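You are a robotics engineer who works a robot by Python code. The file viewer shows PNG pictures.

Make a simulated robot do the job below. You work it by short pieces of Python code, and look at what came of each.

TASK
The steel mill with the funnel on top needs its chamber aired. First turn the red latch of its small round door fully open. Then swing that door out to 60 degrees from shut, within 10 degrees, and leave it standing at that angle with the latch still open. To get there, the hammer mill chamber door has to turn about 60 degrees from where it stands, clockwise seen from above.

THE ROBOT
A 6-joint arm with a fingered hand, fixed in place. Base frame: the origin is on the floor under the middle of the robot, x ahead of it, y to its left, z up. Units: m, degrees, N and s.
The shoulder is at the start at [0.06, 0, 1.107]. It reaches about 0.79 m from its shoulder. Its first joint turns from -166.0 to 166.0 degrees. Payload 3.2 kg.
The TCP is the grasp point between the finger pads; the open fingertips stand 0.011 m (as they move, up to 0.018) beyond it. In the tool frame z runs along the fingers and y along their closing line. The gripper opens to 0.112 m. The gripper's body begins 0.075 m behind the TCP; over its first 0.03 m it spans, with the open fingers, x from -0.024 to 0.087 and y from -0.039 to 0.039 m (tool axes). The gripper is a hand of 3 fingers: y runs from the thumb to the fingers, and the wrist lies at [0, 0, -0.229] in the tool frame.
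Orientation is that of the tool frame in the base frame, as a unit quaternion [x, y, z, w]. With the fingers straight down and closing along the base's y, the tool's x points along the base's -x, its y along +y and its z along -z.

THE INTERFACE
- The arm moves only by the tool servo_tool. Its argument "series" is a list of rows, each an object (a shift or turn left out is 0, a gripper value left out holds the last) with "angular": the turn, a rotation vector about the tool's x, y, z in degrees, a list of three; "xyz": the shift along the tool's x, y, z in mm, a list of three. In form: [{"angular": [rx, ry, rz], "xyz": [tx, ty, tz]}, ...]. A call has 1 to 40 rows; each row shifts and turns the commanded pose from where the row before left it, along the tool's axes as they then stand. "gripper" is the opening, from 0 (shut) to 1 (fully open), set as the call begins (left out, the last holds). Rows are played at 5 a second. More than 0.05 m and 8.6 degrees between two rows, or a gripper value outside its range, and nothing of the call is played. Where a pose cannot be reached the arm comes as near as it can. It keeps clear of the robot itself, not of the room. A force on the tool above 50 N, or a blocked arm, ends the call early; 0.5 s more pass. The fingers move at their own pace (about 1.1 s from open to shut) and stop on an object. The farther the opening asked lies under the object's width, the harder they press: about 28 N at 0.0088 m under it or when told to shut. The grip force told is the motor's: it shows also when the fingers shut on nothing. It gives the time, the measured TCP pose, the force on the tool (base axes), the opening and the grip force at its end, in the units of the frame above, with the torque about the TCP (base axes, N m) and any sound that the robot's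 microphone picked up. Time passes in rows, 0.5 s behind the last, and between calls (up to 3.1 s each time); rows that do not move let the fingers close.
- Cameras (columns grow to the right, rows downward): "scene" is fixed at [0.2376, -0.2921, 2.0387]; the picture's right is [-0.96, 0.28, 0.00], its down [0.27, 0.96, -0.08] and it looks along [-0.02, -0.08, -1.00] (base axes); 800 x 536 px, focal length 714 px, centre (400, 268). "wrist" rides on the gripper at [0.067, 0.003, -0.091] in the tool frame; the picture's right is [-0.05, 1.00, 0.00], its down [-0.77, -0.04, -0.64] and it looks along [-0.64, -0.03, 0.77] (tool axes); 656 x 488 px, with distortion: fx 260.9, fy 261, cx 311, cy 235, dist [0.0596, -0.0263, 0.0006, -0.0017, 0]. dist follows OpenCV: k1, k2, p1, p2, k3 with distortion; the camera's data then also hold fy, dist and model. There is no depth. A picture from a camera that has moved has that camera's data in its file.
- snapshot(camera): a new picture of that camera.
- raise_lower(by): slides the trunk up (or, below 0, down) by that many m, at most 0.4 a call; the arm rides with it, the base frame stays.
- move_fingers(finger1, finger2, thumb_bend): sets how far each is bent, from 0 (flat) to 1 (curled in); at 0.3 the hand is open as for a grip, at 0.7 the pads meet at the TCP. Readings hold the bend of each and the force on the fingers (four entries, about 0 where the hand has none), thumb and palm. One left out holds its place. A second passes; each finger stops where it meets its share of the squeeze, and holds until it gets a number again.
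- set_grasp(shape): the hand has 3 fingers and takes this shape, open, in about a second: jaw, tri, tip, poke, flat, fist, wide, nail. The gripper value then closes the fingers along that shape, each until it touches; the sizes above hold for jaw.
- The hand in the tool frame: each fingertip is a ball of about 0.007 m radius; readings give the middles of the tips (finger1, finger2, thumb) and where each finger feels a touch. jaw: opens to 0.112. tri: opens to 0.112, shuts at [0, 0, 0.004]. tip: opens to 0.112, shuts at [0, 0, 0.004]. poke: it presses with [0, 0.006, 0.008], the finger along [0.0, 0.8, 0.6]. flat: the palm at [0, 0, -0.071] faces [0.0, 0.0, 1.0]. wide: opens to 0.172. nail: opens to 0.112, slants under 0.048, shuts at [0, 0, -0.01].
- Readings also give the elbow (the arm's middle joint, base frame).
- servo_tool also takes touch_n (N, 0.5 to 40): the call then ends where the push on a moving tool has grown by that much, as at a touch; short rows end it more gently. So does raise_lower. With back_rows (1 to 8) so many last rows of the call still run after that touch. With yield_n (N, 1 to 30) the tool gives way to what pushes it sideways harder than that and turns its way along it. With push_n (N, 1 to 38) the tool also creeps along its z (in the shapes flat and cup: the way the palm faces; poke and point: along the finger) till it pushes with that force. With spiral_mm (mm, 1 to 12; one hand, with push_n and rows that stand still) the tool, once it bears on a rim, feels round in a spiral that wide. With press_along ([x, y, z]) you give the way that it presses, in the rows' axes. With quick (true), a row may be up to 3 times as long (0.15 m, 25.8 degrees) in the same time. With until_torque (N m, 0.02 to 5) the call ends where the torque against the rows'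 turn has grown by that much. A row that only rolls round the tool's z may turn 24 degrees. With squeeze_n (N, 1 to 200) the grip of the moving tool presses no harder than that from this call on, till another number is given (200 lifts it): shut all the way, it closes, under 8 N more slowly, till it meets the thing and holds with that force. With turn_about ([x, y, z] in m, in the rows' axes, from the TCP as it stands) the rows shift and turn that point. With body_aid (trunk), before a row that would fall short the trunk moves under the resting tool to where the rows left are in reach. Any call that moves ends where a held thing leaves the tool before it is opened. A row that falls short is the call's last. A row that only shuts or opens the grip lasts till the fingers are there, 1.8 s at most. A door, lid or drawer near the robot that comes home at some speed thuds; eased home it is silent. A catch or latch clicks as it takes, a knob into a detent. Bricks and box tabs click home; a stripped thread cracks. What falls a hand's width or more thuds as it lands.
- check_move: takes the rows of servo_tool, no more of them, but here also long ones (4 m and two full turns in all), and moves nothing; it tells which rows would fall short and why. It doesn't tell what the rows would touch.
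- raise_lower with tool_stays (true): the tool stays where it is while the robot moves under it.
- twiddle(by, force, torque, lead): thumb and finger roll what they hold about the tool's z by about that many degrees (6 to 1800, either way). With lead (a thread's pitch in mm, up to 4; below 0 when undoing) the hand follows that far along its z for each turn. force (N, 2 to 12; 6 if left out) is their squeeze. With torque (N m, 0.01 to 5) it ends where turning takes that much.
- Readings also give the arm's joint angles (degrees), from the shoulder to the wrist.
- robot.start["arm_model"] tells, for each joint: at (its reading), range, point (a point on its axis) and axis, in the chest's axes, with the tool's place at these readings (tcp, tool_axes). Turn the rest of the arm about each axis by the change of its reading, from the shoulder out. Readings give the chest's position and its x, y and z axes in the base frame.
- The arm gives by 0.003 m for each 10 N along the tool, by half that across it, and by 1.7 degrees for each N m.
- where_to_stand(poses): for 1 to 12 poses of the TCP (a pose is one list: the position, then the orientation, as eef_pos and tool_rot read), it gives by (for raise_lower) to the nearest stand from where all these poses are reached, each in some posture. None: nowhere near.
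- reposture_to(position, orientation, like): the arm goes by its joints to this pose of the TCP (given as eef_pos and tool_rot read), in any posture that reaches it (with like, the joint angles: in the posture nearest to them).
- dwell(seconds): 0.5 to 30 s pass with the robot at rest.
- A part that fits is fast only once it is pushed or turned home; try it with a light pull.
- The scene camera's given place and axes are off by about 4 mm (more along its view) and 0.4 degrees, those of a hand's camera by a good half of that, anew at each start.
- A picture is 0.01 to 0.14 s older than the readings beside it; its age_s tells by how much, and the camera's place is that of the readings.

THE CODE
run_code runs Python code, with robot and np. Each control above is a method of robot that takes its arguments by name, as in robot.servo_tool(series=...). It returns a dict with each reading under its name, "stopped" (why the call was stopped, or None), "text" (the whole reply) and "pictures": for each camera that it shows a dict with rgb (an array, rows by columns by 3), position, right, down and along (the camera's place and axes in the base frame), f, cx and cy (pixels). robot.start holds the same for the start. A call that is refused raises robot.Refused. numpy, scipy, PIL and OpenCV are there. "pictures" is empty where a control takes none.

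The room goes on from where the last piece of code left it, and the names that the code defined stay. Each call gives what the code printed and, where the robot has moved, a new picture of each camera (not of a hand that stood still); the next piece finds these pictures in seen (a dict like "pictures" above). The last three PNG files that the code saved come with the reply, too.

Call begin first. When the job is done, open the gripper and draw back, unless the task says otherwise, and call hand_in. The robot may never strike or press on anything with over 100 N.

Request:
begin()

```text
The code runs in /workdir/runs/start0.
time_s: 0.0
eef_pos: [0.1315, -0.2466, 1.3251]
tool_rot: [0.0, 1.0, -0.001, 0.001]
ft_force: [0.1, 0.8, 0.2]
wrist_torque: [-0.03, -0.01, -0.03]
opening: 0.1121
gripper_force: 0.0
shape: jaw
bend: [0.3, 0.3, 0.3]
finger forces: [0.1, 0.0, 0.0, 0.0, 0.0, 0.0]
fingertips: [[0.0098, 0.0625, 0.0048], [-0.0102, 0.0622, 0.0046], [-0.0001, -0.0632, 0.0046]]
joint angles: [73.9, 1.5, 0.0, 60.5, -73.4, 163.2, 122.6]
elbow: [0.0716, -0.0406, 1.4006]
trunk travel left (down, up): [-0.59, 0.0]
chest position: [-0.0007, 0.0008, 1.1057]
chest axes: [[1.0, 0.0, 0.0001], [0.0, 1.0, 0.0], [-0.0001, 0.0, 1.0]]
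at 0 s; pictures: scene, wrist
```

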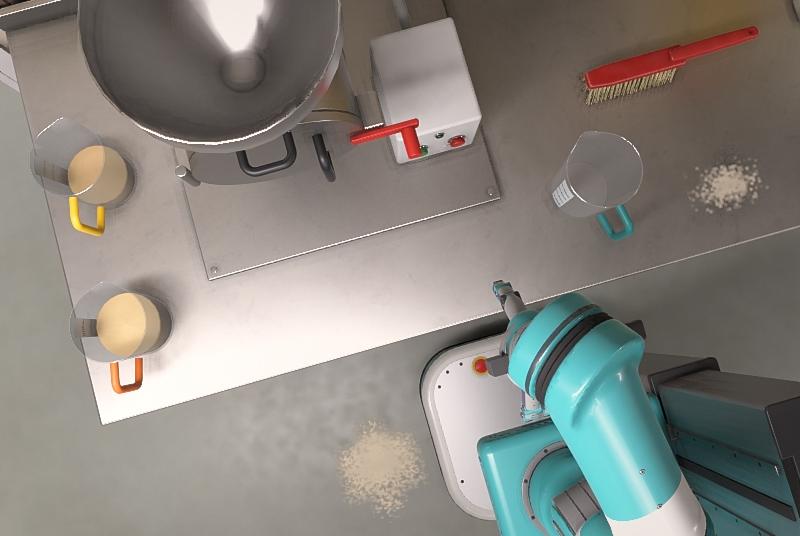

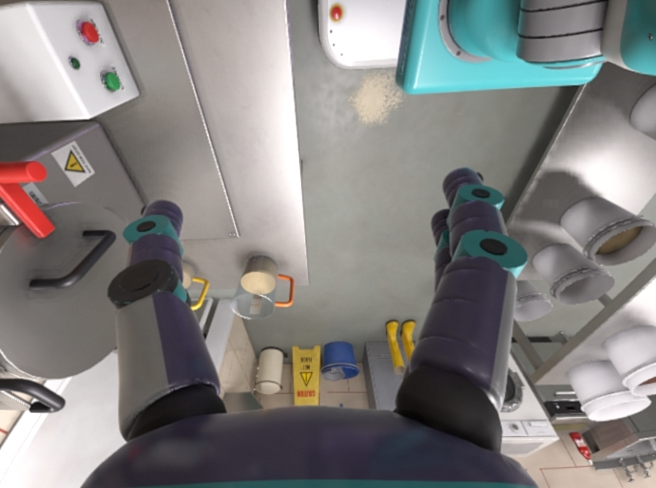

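```python
import json
from PIL import Image
print(robot.start.keys())
print(robot.start["arm_model"])
for k,p in robot.start["pictures"].items():
    print(k,{a:b for a,b in p.items() if a!='rgb'})
im=Image.fromarray(robot.start["pictures"]["scene"]["rgb"])
im.crop((140,0,520,250)).resize((1520,1000),Image.LANCZOS).save("a.png")
im=Image.fromarray(robot.start["pictures"]["wrist"]["rgb"])
im.crop((0,0,250,488)).resize((750,1464),Image.LANCZOS).save("b.png")
```

```text
dict_keys(['stopped', 'text', 'time_s', 'eef_pos', 'tool_rot', 'ft_force', 'wrist_torque', 'opening', 'gripper_force', 'shape', 'bend', 'finger forces', 'fingertips', 'joint angles', 'elbow', 'trunk travel left (down, up)', 'chest position', 'chest axes', 'pictures', 'arm_model'])
{'at': [73.89, 1.54, 0.0, 60.47, -73.45, 163.21, 122.64], 'range': [[-164.0, 164.0], [-84.0, 118.0], [0.0, 0.0], [2.0, 147.0], [-164.0, 164.0], [-164.0, 164.0], [-172.0, 172.0]], 'point': [[0.0601, 0.0, -0.1522], [0.0601, 0.0, 0.0001], [0.0607, -0.0023, 0.0888], [0.0717, -0.0402, 0.2948], [0.0878, -0.0959, 0.364], [0.1313, -0.2466, 0.4473], [0.1315, -0.2467, 0.3773]], 'axis': [[-0.0001, 0.0, -1.0], [0.9607, 0.2775, -0.0001], [0.0, 0.0, 0.0], [0.9607, 0.2775, -0.0001], [0.2451, -0.8484, 0.4692], [0.4676, -0.73, -0.4984], [0.0021, -0.0011, -1.0]], 'slides': [False, False, False, False, False, False, False], 'tcp': [0.1318, -0.2469, 0.2186], 'tool_axes': [[-1.0, 0.0007, -0.0021], [0.0007, 1.0, -0.0011], [0.0021, -0.0011, -1.0]]}
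scene {'position': array([ 0.2376, -0.2921,  2.0387]), 'right': array([-0.9614,  0.2752,  0.    ]), 'down': array([ 0.2743,  0.9582, -0.0809]), 'along': array([-0.0223, -0.0778, -0.9967]), 'f': 713.9, 'cx': 400.0, 'cy': 268.0, 'age_s': 0.079}
wrist {'position': array([ 0.0651, -0.2441,  1.4164]), 'right': array([4.770e-02, 9.989e-01, 1.000e-04]), 'down': array([ 0.7704, -0.0368,  0.6364]), 'along': array([ 0.6358, -0.0304, -0.7713]), 'f': 260.9, 'cx': 311.0, 'cy': 235.0, 'fy': 261.0, 'dist': array([ 0.0596, -0.0263,  0.0006, -0.0017,  0.    ]), 'model': 'radial', 'age_s': 0.044}
at 0 s; pictures: a.png, b.png
```

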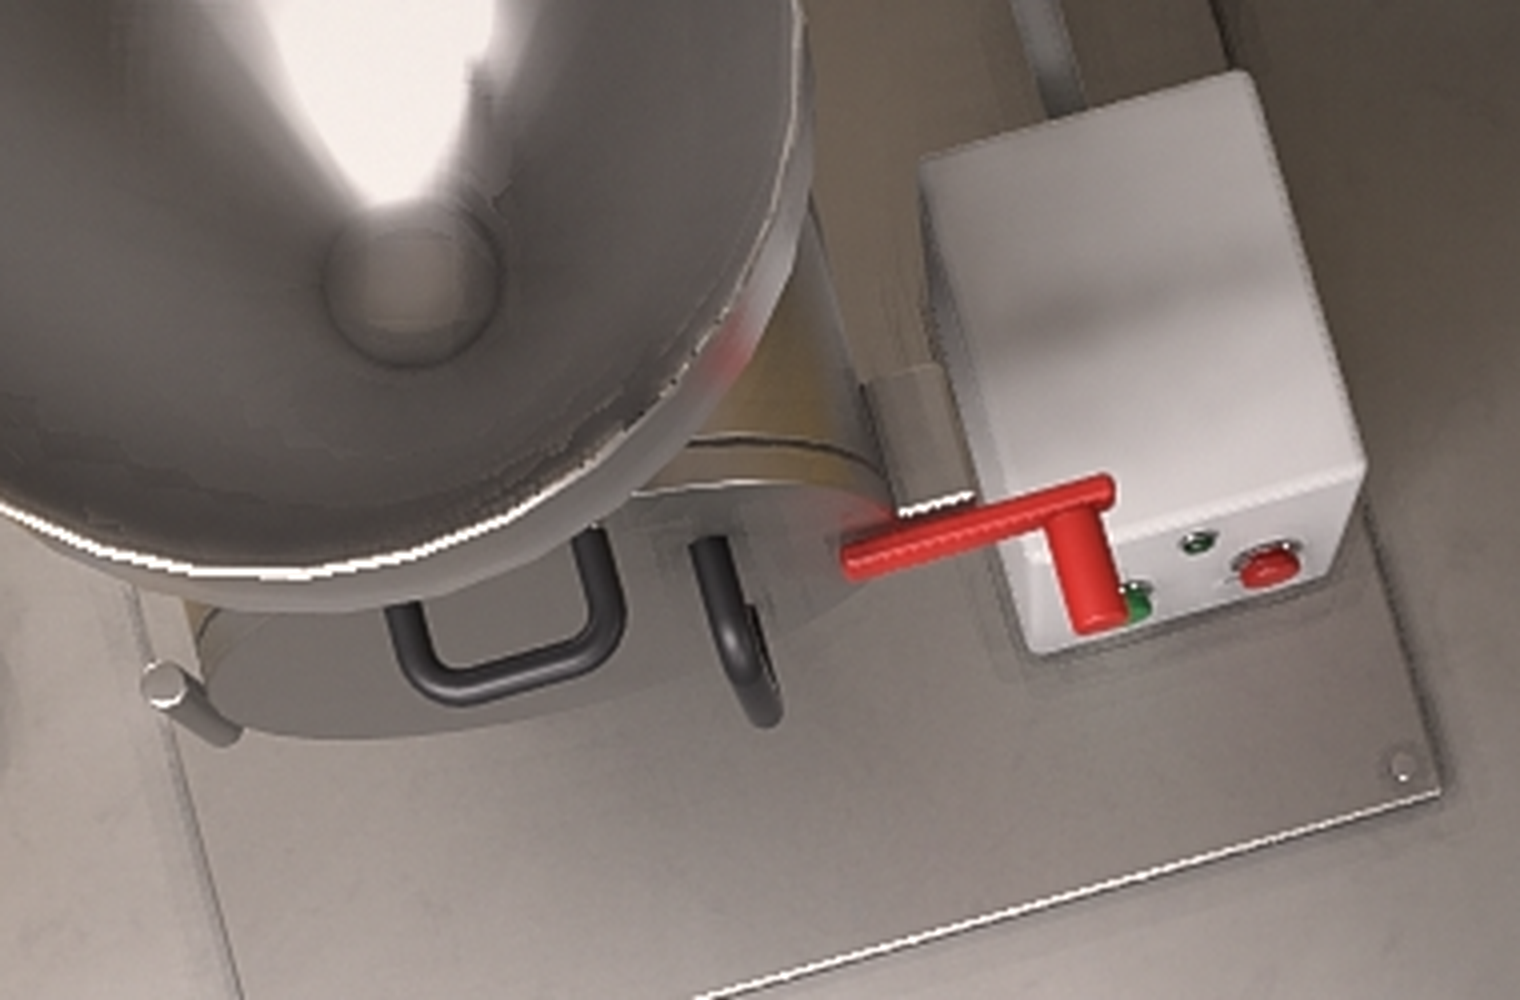

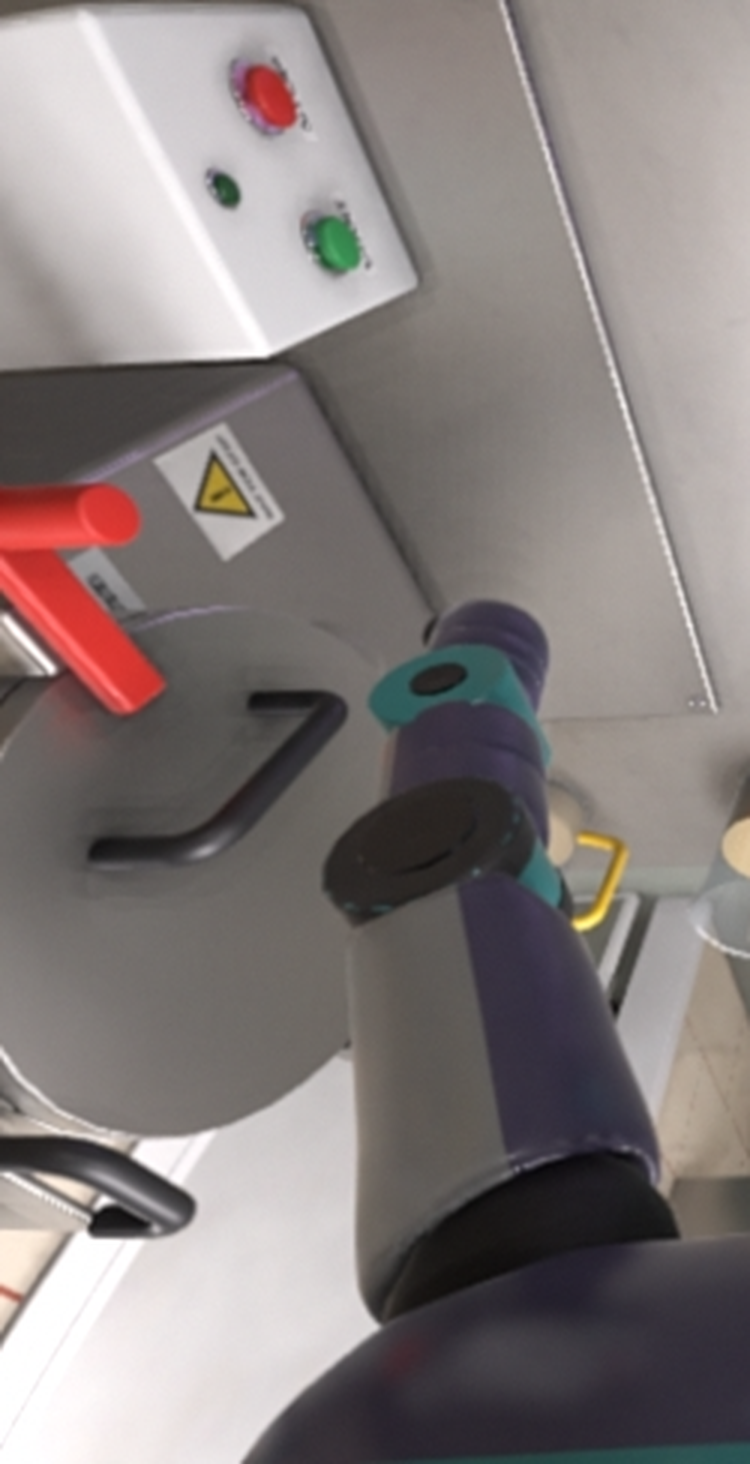

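```python
import cv2
from scipy.spatial.transform import Rotation as R
np.set_printoptions(precision=4,suppress=True)
def ray(p,u,v):
    if 'dist' in p:
        K=np.array([[p['f'],0,p['cx']],[0,p['fy'],p['cy']],[0,0,1]])
        x,y=cv2.undistortPointsIter(np.array([[[u,v]]],float),K,np.array(p['dist']),None,None,(3,100,1e-9))[0,0]
    else:
        x=(u-p['cx'])/p['f'];y=(v-p['cy'])/p['f']
    d=np.array(p['along'])+x*np.array(p['right'])+y*np.array(p['down'])
    return np.array(p['position']),d/np.linalg.norm(d)
def proj(p,X):
    X=np.atleast_2d(X)-p['position']
    c=np.stack([X@p['right'],X@p['down'],X@p['along']],1)
    x=c[:,0]/c[:,2];y=c[:,1]/c[:,2]
    if 'dist' in p:
        k1,k2,p1,p2,k3=p['dist'];r2=x*x+y*y
        s=1+k1*r2+k2*r2**2+k3*r2**3
        x,y=x*s+2*p1*x*y+p2*(r2+2*x*x),y*s+p1*(r2+2*y*y)+2*p2*x*y
        return np.stack([p['f']*x+p['cx'],p['fy']*y+p['cy']],1)
    return np.stack([p['f']*x+p['cx'],p['f']*y+p['cy']],1)
def tri(*obs):
    A=np.zeros((3,3));b=np.zeros(3);rs=[]
    for p,u,v in obs:
        o,d=ray(p,u,v);M=np.eye(3)-np.outer(d,d);A+=M;b+=M@o;rs.append((o,M))
    X=np.linalg.solve(A,b)
    return X,[round(float(np.linalg.norm(M@(X-o))),4) for o,M in rs]
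def onplane(p,u,v,ax,val):
    o,d=ray(p,u,v);return o+d*(val-o[ax])/d[ax]
S0=robot.start['pictures']['scene'];W0=robot.start['pictures']['wrist']
def s(u,v):return (S0,140+u/4-.375,v/4-.375)
def w(u,v):return (W0,u/3-.33,v/3-.33)
print('knob end',tri(s(1100,622),w(108,515)))
print('latch tip',tri(s(848,565),w(145,700)))
print('handle top foot',tri(s(708,540),w(95,853)))
print('handle bot foot',tri(s(748,610),w(252,702)))
print('handle bot',tri(s(768,715),w(335,708)))
print('red btn',tri(s(1270,568),w(272,98)))
print('green btn',tri(s(1133,603),w(337,245)))
print('plate corner',tri((S0,209,279),(W0,238,237)))
print('table corner',tri((S0,103,424),(W0,309,285)))
```

```text
knob end (array([ 0.1623, -0.4842,  1.201 ]), [0.0031, 0.0031])
latch tip (array([ 0.2303, -0.5222,  1.1989]), [0.0027, 0.0027])
handle top foot (array([ 0.2657, -0.531 ,  1.2374]), [0.0046, 0.0046])
handle bot foot (array([ 0.263 , -0.5285,  1.1608]), [0.0043, 0.0043])
handle bot (array([ 0.2657, -0.4945,  1.1634]), [0.0046, 0.0046])
red btn (array([ 0.0737, -0.5399,  0.9625]), [0.0021, 0.0021])
green btn (array([ 0.1298, -0.54  ,  0.9654]), [0.0006, 0.0006])
plate corner (array([ 0.5148, -0.4578,  0.8709]), [0.0064, 0.0064])
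table corner (array([ 0.7502, -0.2778,  0.8486]), [0.0058, 0.0058])
at 0 s; pictures: none, as the robot has not moved
```

```python
from scipy.optimize import least_squares
AM=robot.start['arm_model']
q0=np.array(AM['at']);PT=np.array(AM['point']);AX=np.array(AM['axis']);RG=np.array(AM['range'])
CH=np.array(robot.start['chest position'])
T0=np.array(AM['tool_axes']).T
def fk(q,dz=0):
    Rm=np.eye(3);t=np.zeros(3);pts=[]
    for i in range(7):
        pts.append(Rm@PT[i]+t)
        if i==2: continue
        Ri=R.from_rotvec(AX[i]/np.linalg.norm(AX[i])*np.radians(q[i]-q0[i])).as_matrix()
        t=t+Rm@(PT[i]-Ri@PT[i]);Rm=Rm@Ri
    o=CH+[0,0,dz]
    return Rm@np.array(AM['tcp'])+t+o,Rm@T0,np.array(pts)+o
idx=[0,1,3,4,5,6]
def ik(p,Rm,qi,dz=0):
    def f(x):
        q=np.zeros(7);q[idx]=x;a,b,_=fk(q,dz)
        return np.r_[(a-p)*10,R.from_matrix(b@Rm.T).as_rotvec()]
    r=least_squares(f,np.clip(np.array(qi)[idx],RG[idx,0]+.01,RG[idx,1]-.01),bounds=(RG[idx,0],RG[idx,1]))
    q=np.zeros(7);q[idx]=r.x
    return q,np.linalg.norm(r.fun)
def allik(p,Rm,dz=0,n=25):
    rng=np.random.default_rng(0);out=[]
    for k in range(n):
        q,e=ik(p,Rm,rng.uniform(RG[:,0],RG[:,1]),dz)
        if e<1e-3 and not any(np.abs(q-o).max()<2 for o in out): out.append(q)
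    return out
def ori(z,x):
    z=np.array(z,float);z/=np.linalg.norm(z);x=np.array(x,float);x-=z*(x@z);x/=np.linalg.norm(x)
    return np.stack([x,np.cross(z,x),z],1)
def quat(M):return R.from_matrix(M).as_quat().tolist()
for name,p,M in [('view',[.25,-.35,1.25],ori([0,-1,0],[0,0,1])),('knob',[.162,-.5,1.2],ori([0,-1,0],[0,0,1])),('handle',[.265,-.495,1.2],ori([0,-1,0],[0,0,1])),('end',[.38,-.347,1.2],ori([-.7,-.7,0],[0,0,1]))]:
    print(name,robot.where_to_stand(poses=[list(p)+quat(M)])['text'])
    for q in allik(np.array(p),M): print('  ',q.round(0),fk(q)[2][3])
```

```text
view by: 0.0
   [  33.   -4.    0.  137. -136.   79. -154.] [ 0.0695 -0.0057  1.4032]
   [ 33.  -4.   0. 137.  89. -79.  70.] [ 0.0695 -0.0057  1.4032]
knob by: 0.0
   [ 69.  14.   0. 128.  43. -64.  92.] [ 0.0958 -0.0958  1.385 ]
handle by: 0.0
   [  52.   21.    0.  117. -152.   68. -138.] [ 0.1425 -0.1071  1.3705]
   [ 52.  21.   0. 117.  65. -68.  80.] [ 0.1424 -0.1071  1.3705]
end by: 0.0
   [  21.   54.    0.   55. -142.  148.  141.] [ 0.3009 -0.0924  1.2528]
   [  21.   54.    0.   55.  158. -148.   80.] [ 0.3008 -0.0924  1.2529]
at 0 s; pictures: scene, wrist
```

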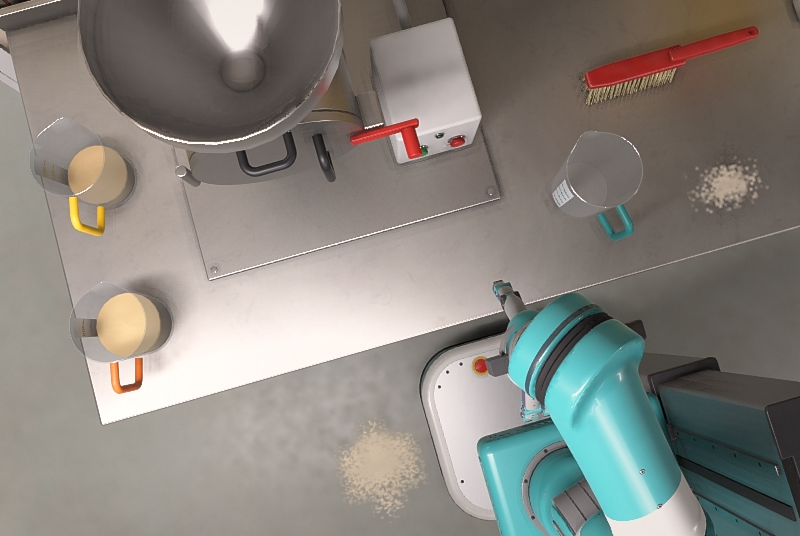

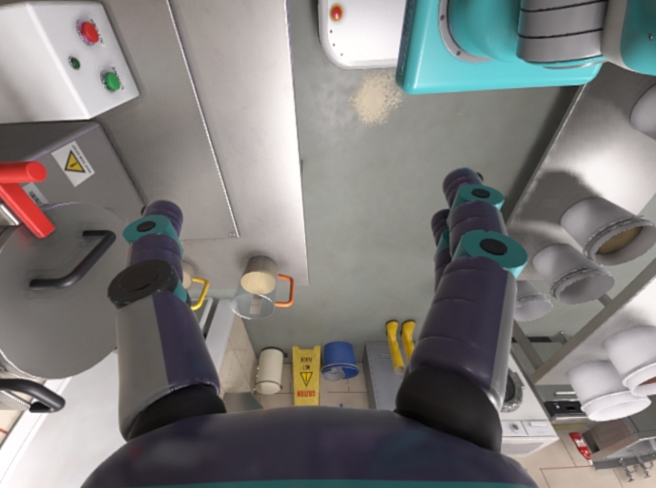

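```python
for dz in [0,-.1,-.2,-.3]:
  print('dz',dz)
  for name,p,M in [('view',[.25,-.33,1.22],ori([0,-.766,-.643],[0,0,-1])),('preknob',[.162,-.42,1.2],ori([0,-1,0],[0,0,-1])),('knob',[.162,-.5,1.2],ori([0,-1,0],[0,0,-1])),('knobup',[.205,-.5,1.245],ori([0,-1,0],[0,0,-1])),('knobdn',[.205,-.5,1.155],ori([0,-1,0],[0,0,-1])),('handle',[.265,-.495,1.2],ori([0,-1,0],[0,0,-1])),('end',[.38,-.347,1.2],ori([-.5,-.866,0],[0,0,-1]))]:
    print('  ',name,[ (q.round(0).tolist()) for q in allik(np.array(p),M,dz,12)])
```

```text
dz 0
   view [[39.0, -9.0, 0.0, 115.0, -66.0, 59.0, -30.0]]
   preknob [[62.0, 2.0, 0.0, 144.0, 52.0, -72.0, -87.0]]
   knob [[69.0, 14.0, 0.0, 128.0, 43.0, -64.0, -88.0]]
   knobup [[62.0, 11.0, 0.0, 120.0, -156.0, 56.0, 46.0], [62.0, 11.0, 0.0, 120.0, 54.0, -56.0, -104.0]]
   knobdn [[62.0, 23.0, 0.0, 127.0, 53.0, -75.0, -84.0]]
   handle [[52.0, 21.0, 0.0, 117.0, -152.0, 68.0, 42.0], [52.0, 21.0, 0.0, 117.0, 65.0, -68.0, -100.0]]
   end [[19.0, 41.0, 0.0, 80.0, -127.0, 123.0, -11.0], [19.0, 41.0, 0.0, 80.0, 139.0, -123.0, -105.0]]
dz -0.1
   view [[39.0, -8.0, 0.0, 92.0, -63.0, 78.0, -55.0], [39.0, -8.0, 0.0, 92.0, 162.0, -78.0, 169.0]]
   preknob [[62.0, -11.0, 0.0, 132.0, -146.0, 47.0, 39.0], [62.0, -11.0, 0.0, 132.0, 59.0, -47.0, -117.0]]
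   knob [[69.0, 3.0, 0.0, 117.0, -153.0, 41.0, 47.0], [69.0, 3.0, 0.0, 117.0, 48.0, -41.0, -111.0]]
   knobup [[62.0, 3.0, 0.0, 106.0, -132.0, 39.0, 26.0], [62.0, 3.0, 0.0, 106.0, 68.0, -39.0, -133.0]]
   knobdn [[62.0, 10.0, 0.0, 119.0, -154.0, 54.0, 45.0], [62.0, 10.0, 0.0, 119.0, 55.0, -54.0, -106.0]]
   handle [[52.0, 11.0, 0.0, 106.0, -135.0, 53.0, 26.0], [52.0, 11.0, 0.0, 106.0, 73.0, -53.0, -126.0]]
   end [[19.0, 35.0, 0.0, 68.0, -132.0, 126.0, -30.0], [19.0, 35.0, 0.0, 68.0, 137.0, -126.0, -122.0]]
dz -0.2
   view [[39.0, 2.0, 0.0, 57.0, -69.0, 104.0, -81.0]]
   preknob [[62.0, -15.0, 0.0, 113.0, -112.0, 34.0, 7.0], [62.0, -15.0, 0.0, 113.0, 85.0, -34.0, -156.0]]
   knob [[69.0, -1.0, 0.0, 99.0, -116.0, 26.0, 15.0], [69.0, -1.0, 0.0, 99.0, 76.0, -26.0, -152.0]]
   knobup [[62.0, 3.0, 0.0, 84.0, -94.0, 33.0, -14.0]]
   knobdn [[62.0, 3.0, 0.0, 104.0, -128.0, 38.0, 23.0], [62.0, 3.0, 0.0, 104.0, 71.0, -38.0, -137.0]]
   handle [[52.0, 8.0, 0.0, 88.0, -109.0, 44.0, -2.0], [52.0, 8.0, 0.0, 88.0, 94.0, -44.0, -159.0]]
   end [[19.0, 38.0, 0.0, 41.0, -136.0, 126.0, -56.0], [19.0, 38.0, 0.0, 41.0, 132.0, -126.0, -147.0]]
dz -0.3
   view []
   preknob [[62.0, -12.0, 0.0, 87.0, 124.0, -36.0, 161.0], [62.0, -12.0, 0.0, 87.0, -74.0, 36.0, -38.0]]
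   knob [[69.0, 3.0, 0.0, 72.0, -63.0, 29.0, -45.0], [69.0, 3.0, 0.0, 72.0, 132.0, -29.0, 150.0]]
   knobup [[62.0, 13.0, 0.0, 48.0, 145.0, -46.0, 142.0], [62.0, 13.0, 0.0, 48.0, -59.0, 46.0, -62.0]]
   knobdn [[62.0, 3.0, 0.0, 82.0, -89.0, 33.0, -19.0]]
   handle [[52.0, 13.0, 0.0, 59.0, 125.0, -48.0, 164.0], [52.0, 13.0, 0.0, 59.0, -80.0, 48.0, -41.0]]
   end []
at 0 s; pictures: none, as the robot has not moved
```

```python
last=robot.start
def pose(r=None):
    r=r or last
    return np.array(r['eef_pos']),R.from_quat(r['tool_rot']).as_matrix()
def rows_to(poses,start=None):
    p,M=start or pose();rows=[]
    for p2,M2 in poses:
        rows.append({'xyz':(M.T@(np.array(p2)-p)*1000).tolist(),'angular':np.degrees(R.from_matrix(M.T@M2).as_rotvec()).tolist()})
        p,M=np.array(p2),M2
    return rows
def interp(p2,M2=None,step=.02,astep=5,start=None):
    p,M=start or pose();p2=np.array(p2,float)
    if M2 is None:M2=M
    rv=R.from_matrix(M2@M.T).as_rotvec()
    n=int(max(1,np.ceil(np.linalg.norm(p2-p)/step),np.ceil(np.degrees(np.linalg.norm(rv))/astep)))
    return [(p+(p2-p)*k/n,R.from_rotvec(rv*k/n).as_matrix()@M) for k in range(1,n+1)]
def show(r):
    global last
    last=r
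    p,M=pose(r)
    print('t',r['time_s'],'stopped',r['stopped'],'p',p,'z',M[:,2].round(3),'x',M[:,0].round(3),'F',r['ft_force'],'T',r['wrist_torque'],'open',r['opening'],'gf',r['gripper_force'],'q',r['joint angles'])
    ex={k:v for k,v in r.items() if k not in robot.start}
    if ex: print(ex)
    return r
def go(p2,M2=None,step=.02,astep=5,**kw):
    return show(robot.servo_tool(series=rows_to(interp(p2,M2,step,astep)),**kw))
Mv=ori([0,-.766,-.643],[0,0,-1])
path=interp([.25,-.32,1.24],Mv)
q=q0.copy()
for p,M in path:
    q,e=ik(p,M,q);print(q.round(0),round(e,4))
print(robot.check_move(series=rows_to(path))['text'])
```

```text
[ 74.   0.   0.  63. -62. 152. 137.] 0.0
[ 74.  -1.   0.  66. -54. 143. 149.] 0.0
[ 74.  -3.   0.  69. -47. 135. 159.] 0.0
[ 73.  -5.   0.  73. -42. 128. 168.] 0.0
[ 74.  -5.   0.  74. -39. 125. 172.] 0.0483
[ 75.  -4.   0.  73. -36. 125. 172.] 0.1332
[ 77.  -3.   0.  74. -32. 124. 172.] 0.2185
[ 80.  -4.   0.  76. -26. 120. 172.] 0.3031
[ 85.  -7.   0.  84. -14. 111. 172.] 0.383
[ 89. -12.   0.  94.  -1.  99. 172.] 0.4505
[ 92. -16.   0. 102.  10.  89. 172.] 0.5059
[ 93. -19.   0. 109.  19.  80. 172.] 0.5521
[ 94. -22.   0. 116.  28.  71. 172.] 0.5907
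[ 92. -25.   0. 123.  38.  62. 172.] 0.6219
[ 89. -27.   0. 130.  51.  49. 172.] 0.6438
[ 45. -18.   0. 111. 164. -63. 142.] 0.1121
[ 45. -17.   0. 110. 164. -63. 146.] 0.0586
[ 44. -16.   0. 110. 164. -63. 150.] 0.0058
[ 42. -14.   0. 110. 159. -62. 160.] 0.0
[ 40. -13.   0. 111. 154. -63. 170.] 0.0
[ 40. -12.   0. 111. 154. -62. 172.] 0.0631
would fall short: row 5, 6, 7, 8, 9, 10, 11, 12, 13, 14, 15, 16, 17, 18, 19, 20, 21 (row 5: joint 6 at its end (1 is at the shoulder); short by 0.004 m and 2.0 degrees; another posture of the arm reaches the last pose; with body_aid the robot looks for a place from which the rows are in reach)
fingertips at the last pose, as now bent (base frame): [[0.312, -0.318, 1.23], [0.312, -0.331, 1.245], [0.187, -0.323, 1.238]]
at 0 s; pictures: scene, wrist
```

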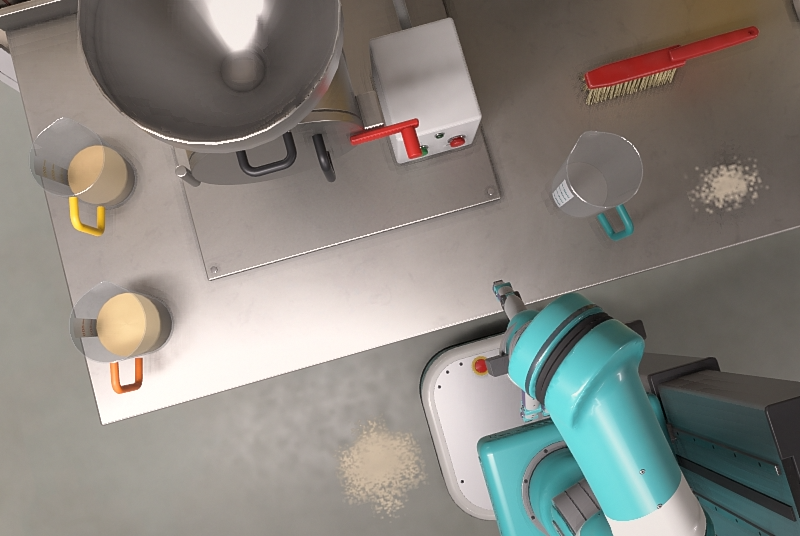

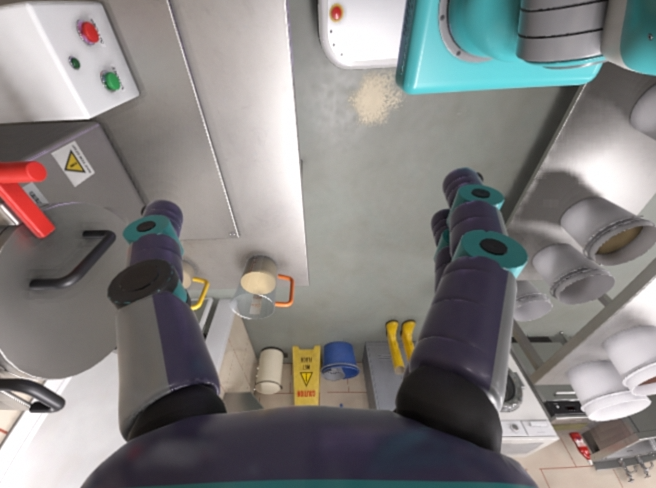

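```python
qv,e=ik(np.array([.25,-.32,1.24]),Mv,[39,-9,0,115,-66,59,-30]);print(qv,e)
def jpath(qa,qb,n,dz=0):
    return [fk(qa+(qb-qa)*k/n,dz)[:2] for k in range(1,n+1)]
path=jpath(q0,qv,38)
for p,M in path[::3]:print(p,M[:,2])
rows=rows_to(path)
print(max(np.linalg.norm(r['angular']) for r in rows))
print(robot.check_move(series=rows)['text'])
```

```text
[ 37.3781 -10.9918   0.     111.729  -65.5785  64.1793 -34.5405] 1.8481783141124013e-12
[ 0.1276 -0.2468  1.3208] [-0.0326 -0.0053 -0.9995]
[ 0.1182 -0.2507  1.3116] [-0.1312 -0.03   -0.9909]
[ 0.1111 -0.2572  1.304 ] [-0.2186 -0.0717 -0.9732]
[ 0.107  -0.2659  1.2977] [-0.2914 -0.1287 -0.9479]
[ 0.1065 -0.2762  1.2923] [-0.3465 -0.1984 -0.9169]
[ 0.1099 -0.2875  1.2874] [-0.3814 -0.2774 -0.8818]
[ 0.1175 -0.2989  1.2828] [-0.3947 -0.3622 -0.8444]
[ 0.1293 -0.3096  1.278 ] [-0.3855 -0.4485 -0.8064]
[ 0.1452 -0.3187  1.2727] [-0.3539 -0.5322 -0.7691]
[ 0.1649 -0.3253  1.2668] [-0.301  -0.6089 -0.7339]
[ 0.1879 -0.3287  1.26  ] [-0.2286 -0.6746 -0.7019]
[ 0.2134 -0.328   1.2522] [-0.1393 -0.7258 -0.6737]
[ 0.2407 -0.3228  1.2432] [-0.0366 -0.7592 -0.6499]
7.037839066283753
every row is in reach
fingertips at the last pose, as now bent (base frame): [[0.312, -0.318, 1.229], [0.312, -0.33, 1.245], [0.187, -0.323, 1.238]]
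at 0 s; pictures: scene, wrist
```

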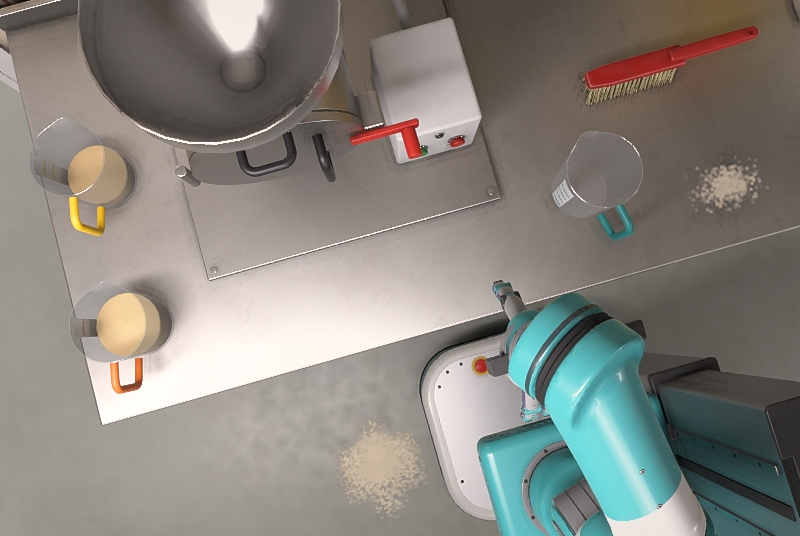

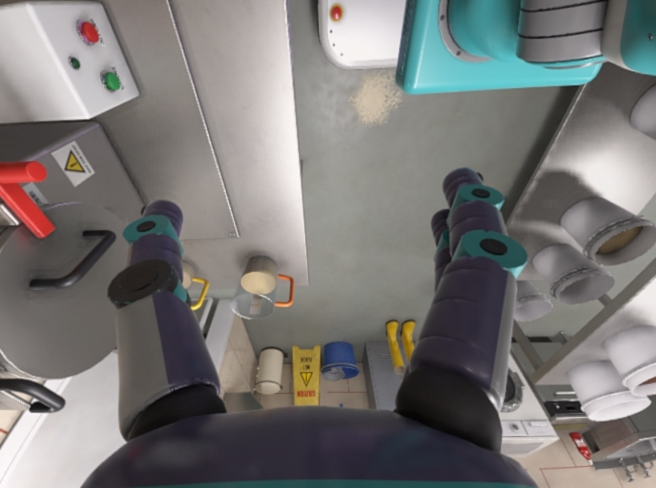

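```python
r=show(robot.servo_tool(series=rows));print(r['text'])
```

```text
t 8.1 stopped None p [ 0.2502 -0.3202  1.242 ] z [ 0.001 -0.765 -0.645] x [-0.003  0.645 -0.765] F [0.0, -0.4, 0.5] T [0.01, -0.01, 0.01] open 0.1121 gf 0.1 q [37.2, -11.1, 0.0, 111.7, -65.5, 64.4, -34.9]
{"joints allow a turn about the tool's z of": [200.0, -130.0]}
time_s: 8.1
eef_pos: [0.2502, -0.3202, 1.242]
tool_rot: [0.64, 0.642, -0.298, 0.298]
ft_force: [0.0, -0.4, 0.5]
wrist_torque: [0.01, -0.01, 0.01]
opening: 0.1121
gripper_force: 0.1
shape: jaw
bend: [0.3, 0.3, 0.3]
finger forces: [0.0, 0.1, 0.0, 0.1, 0.0, 0.0]
fingertips: [[0.0098, 0.0625, 0.0048], [-0.0102, 0.0622, 0.0046], [-0.0001, -0.0632, 0.0046]]
joint angles: [37.2, -11.1, 0.0, 111.7, -65.5, 64.4, -34.9]
elbow: [0.0404, 0.0151, 1.4003]
joints allow a turn about the tool's z of: [200.0, -130.0]
trunk travel left (down, up): [-0.59, 0.0]
chest position: [-0.0006, 0.0008, 1.1057]
chest axes: [[1.0, 0.0, 0.0], [0.0, 1.0, 0.0], [0.0, 0.0, 1.0]]
at 8 s; pictures: scene, wrist
```

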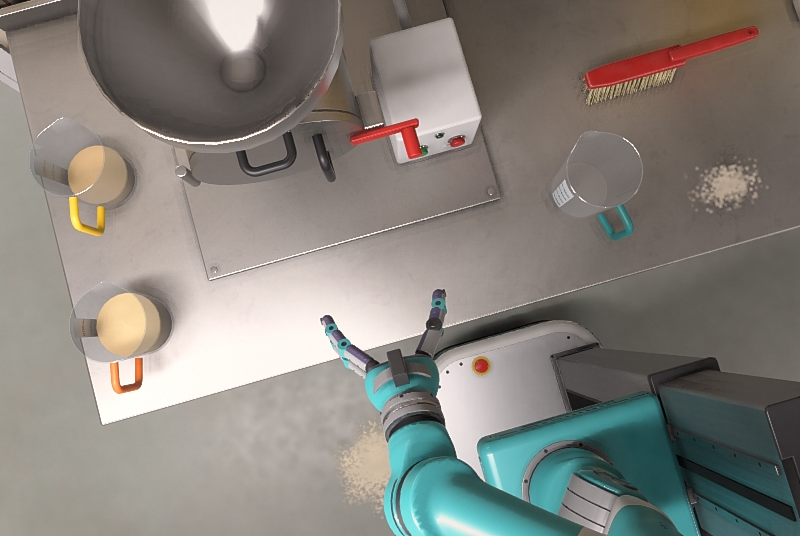

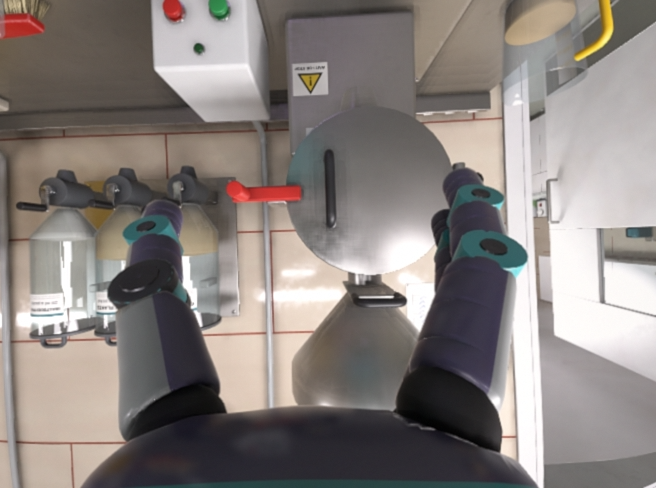

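```python
W1=seen['wrist'];S1=seen['scene']
def crop(p,box,k,name,rot=False):
    im=Image.fromarray(p['rgb']).crop(box);im=im.resize((im.width*k,im.height*k),Image.BICUBIC)
    if rot: im=im.rotate(180)
    im.save(name)
crop(W1,(140,0,480,330),4,'a.png',True)
r=go([.2,-.42,1.2],Mv)
W2=robot.snapshot(camera='wrist')['pictures']['wrist']
crop(W2,(180,0,580,400),3,'b.png',True)
```

```text
t 9.6 stopped None p [ 0.1978 -0.4187  1.1975] z [ 0.004 -0.763 -0.646] x [ 0.001  0.646 -0.763] F [0.0, -0.1, -0.2] T [0.02, -0.03, 0.03] open 0.1121 gf 0.1 q [60.5, -1.9, 0.0, 112.2, -54.5, 37.1, -39.1]
{"joints allow a turn about the tool's z of": [210.0, -130.0]}
at 10 s; pictures: scene, wrist, a.png, b.png
```

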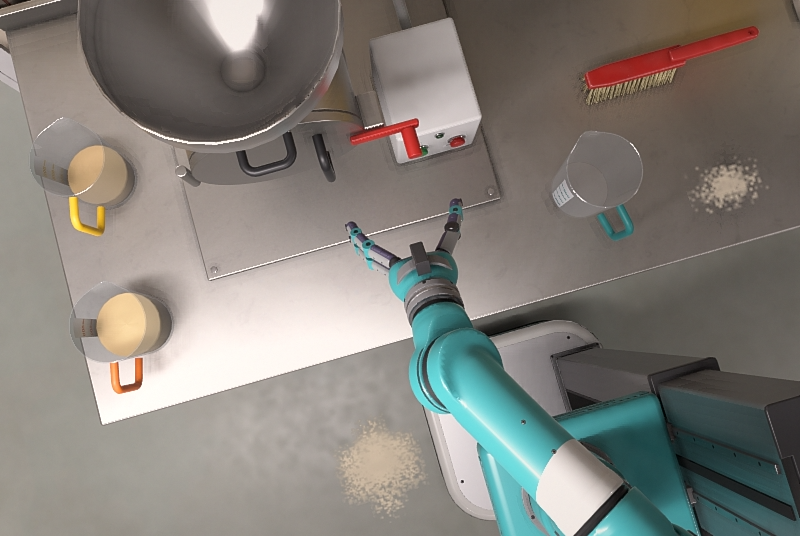

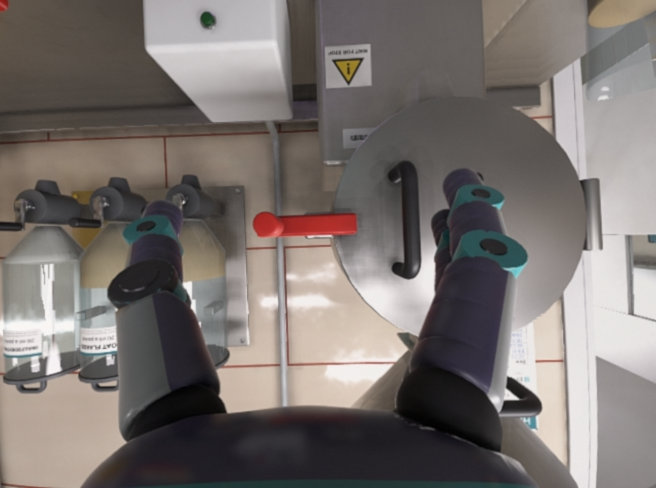

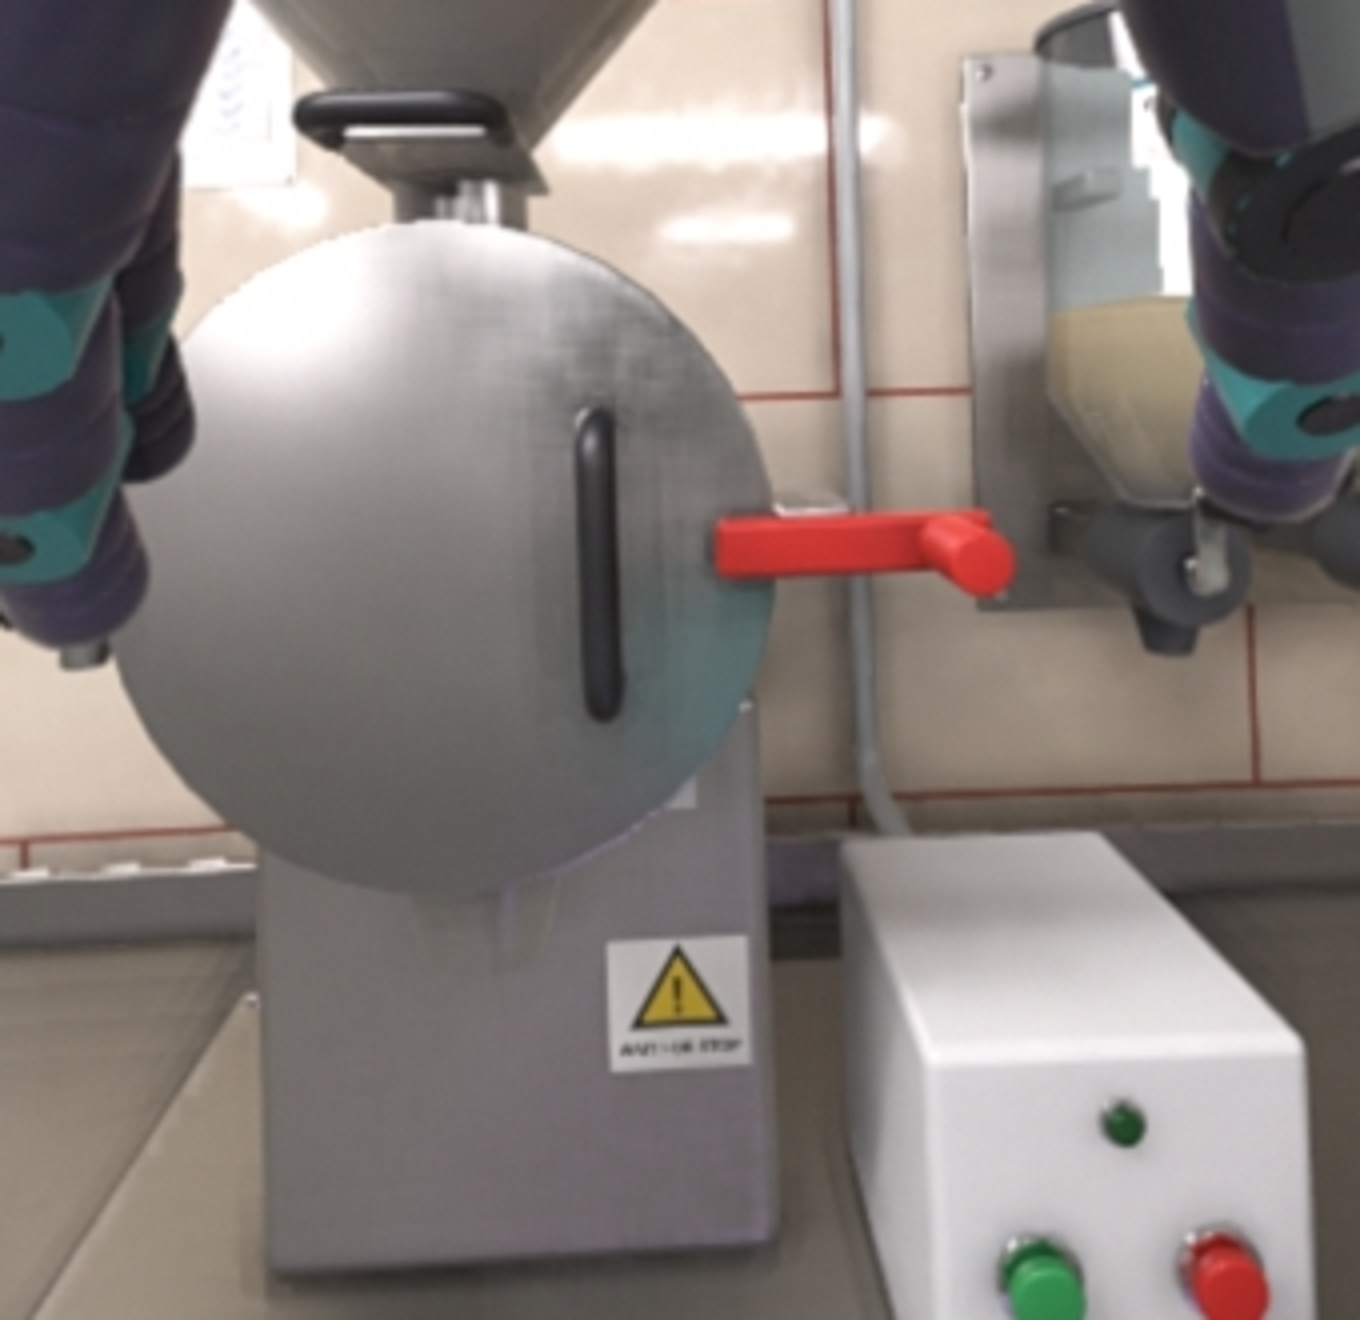

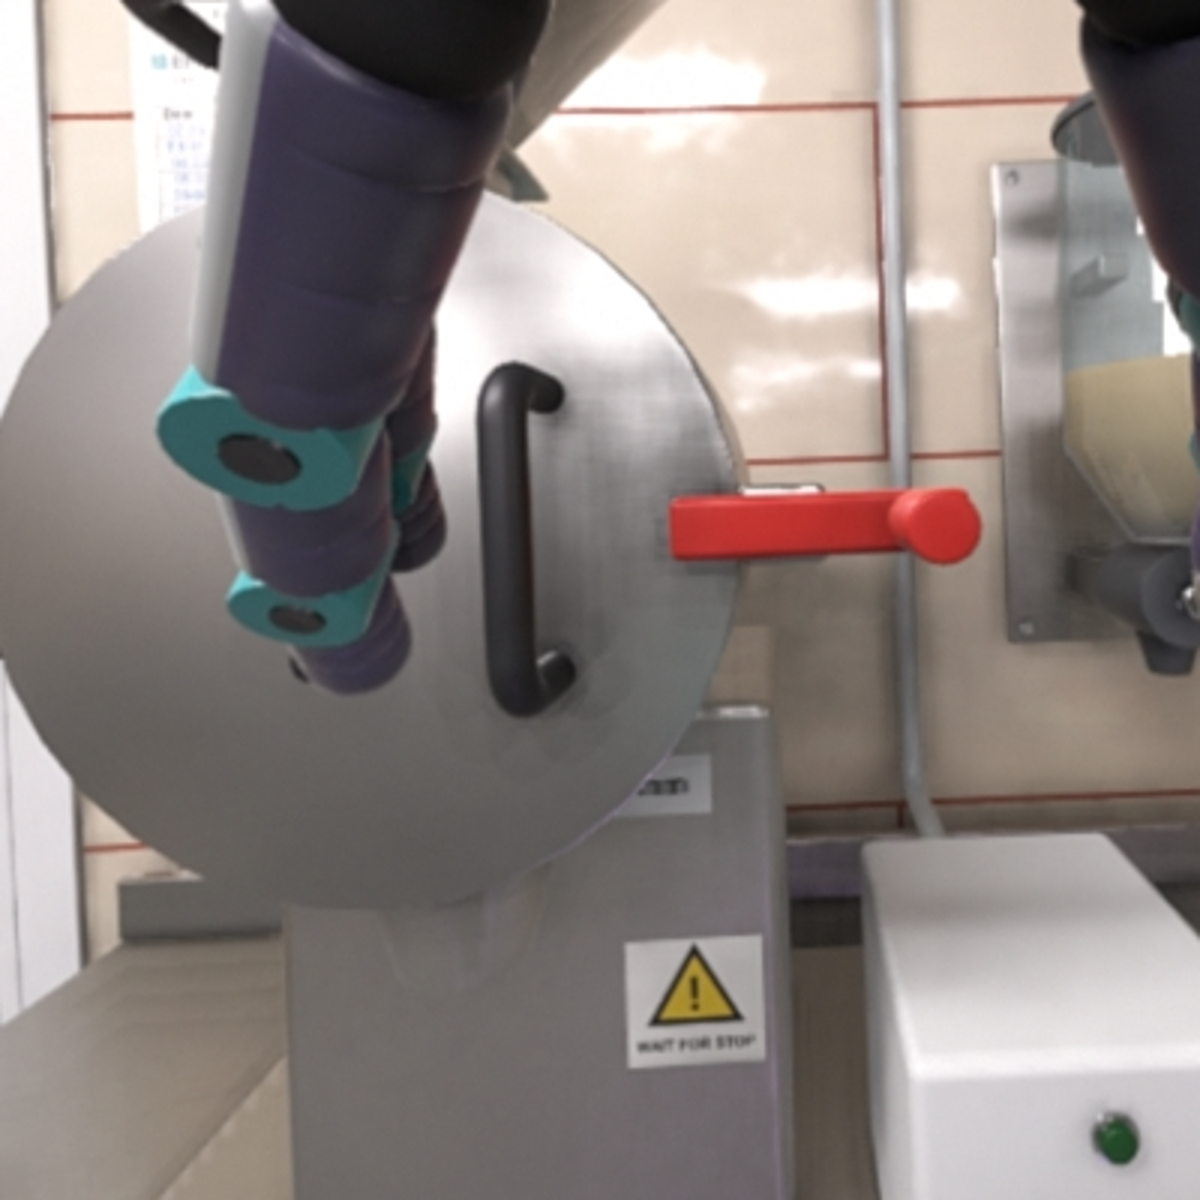

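```python
r=go([.12,-.43,1.26],ori([.25,-.6,-.76],[.25,.76,-.6]))
robot.dwell(seconds=.5)
W3=robot.snapshot(camera='wrist')['pictures']['wrist']
Image.fromarray(W3['rgb']).resize((1312,976),Image.BICUBIC).save('a.png')
r=go([.19,-.44,1.15],ori([0,-.85,-.52],[0,0,-1]))
r=show(robot.dwell(seconds=.5))
W4=robot.snapshot(camera='wrist')['pictures']['wrist']
Image.fromarray(W4['rgb']).resize((1312,976),Image.BICUBIC).save('b.png')
```

```text
t 11.4 stopped None p [ 0.1219 -0.4296  1.2605] z [ 0.246 -0.606 -0.757] x [ 0.236  0.794 -0.56 ] F [0.2, -0.6, -0.7] T [0.01, 0.03, -0.02] open 0.1121 gf 0.0 q [88.9, -0.7, 0.0, 91.5, 1.1, 60.5, -102.2]
{"joints allow a turn about the tool's z of": [270.0, -70.0]}
t 13.7 stopped None p [ 0.1904 -0.4412  1.1503] z [-0.001 -0.852 -0.524] x [ 0.001  0.524 -0.852] F [0.4, -0.2, 0.2] T [0.03, -0.01, 0.0] open 0.1121 gf 0.1 q [62.0, 3.1, 0.0, 124.0, -101.8, 27.5, 14.0]
{"joints allow a turn about the tool's z of": [160.0, -180.0]}
t 14.2 stopped None p [ 0.1903 -0.4413  1.1505] z [ 0.001 -0.851 -0.525] x [ 0.002  0.525 -0.851] F [-0.6, 0.6, -0.5] T [-0.03, 0.01, -0.01] open 0.1121 gf 0.0 q [62.0, 3.0, 0.0, 124.0, -101.8, 27.4, 14.0]
{'mean force': [-0.17, -0.02, 0.08]}
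at 14 s; pictures: scene, wrist, a.png, b.png
```

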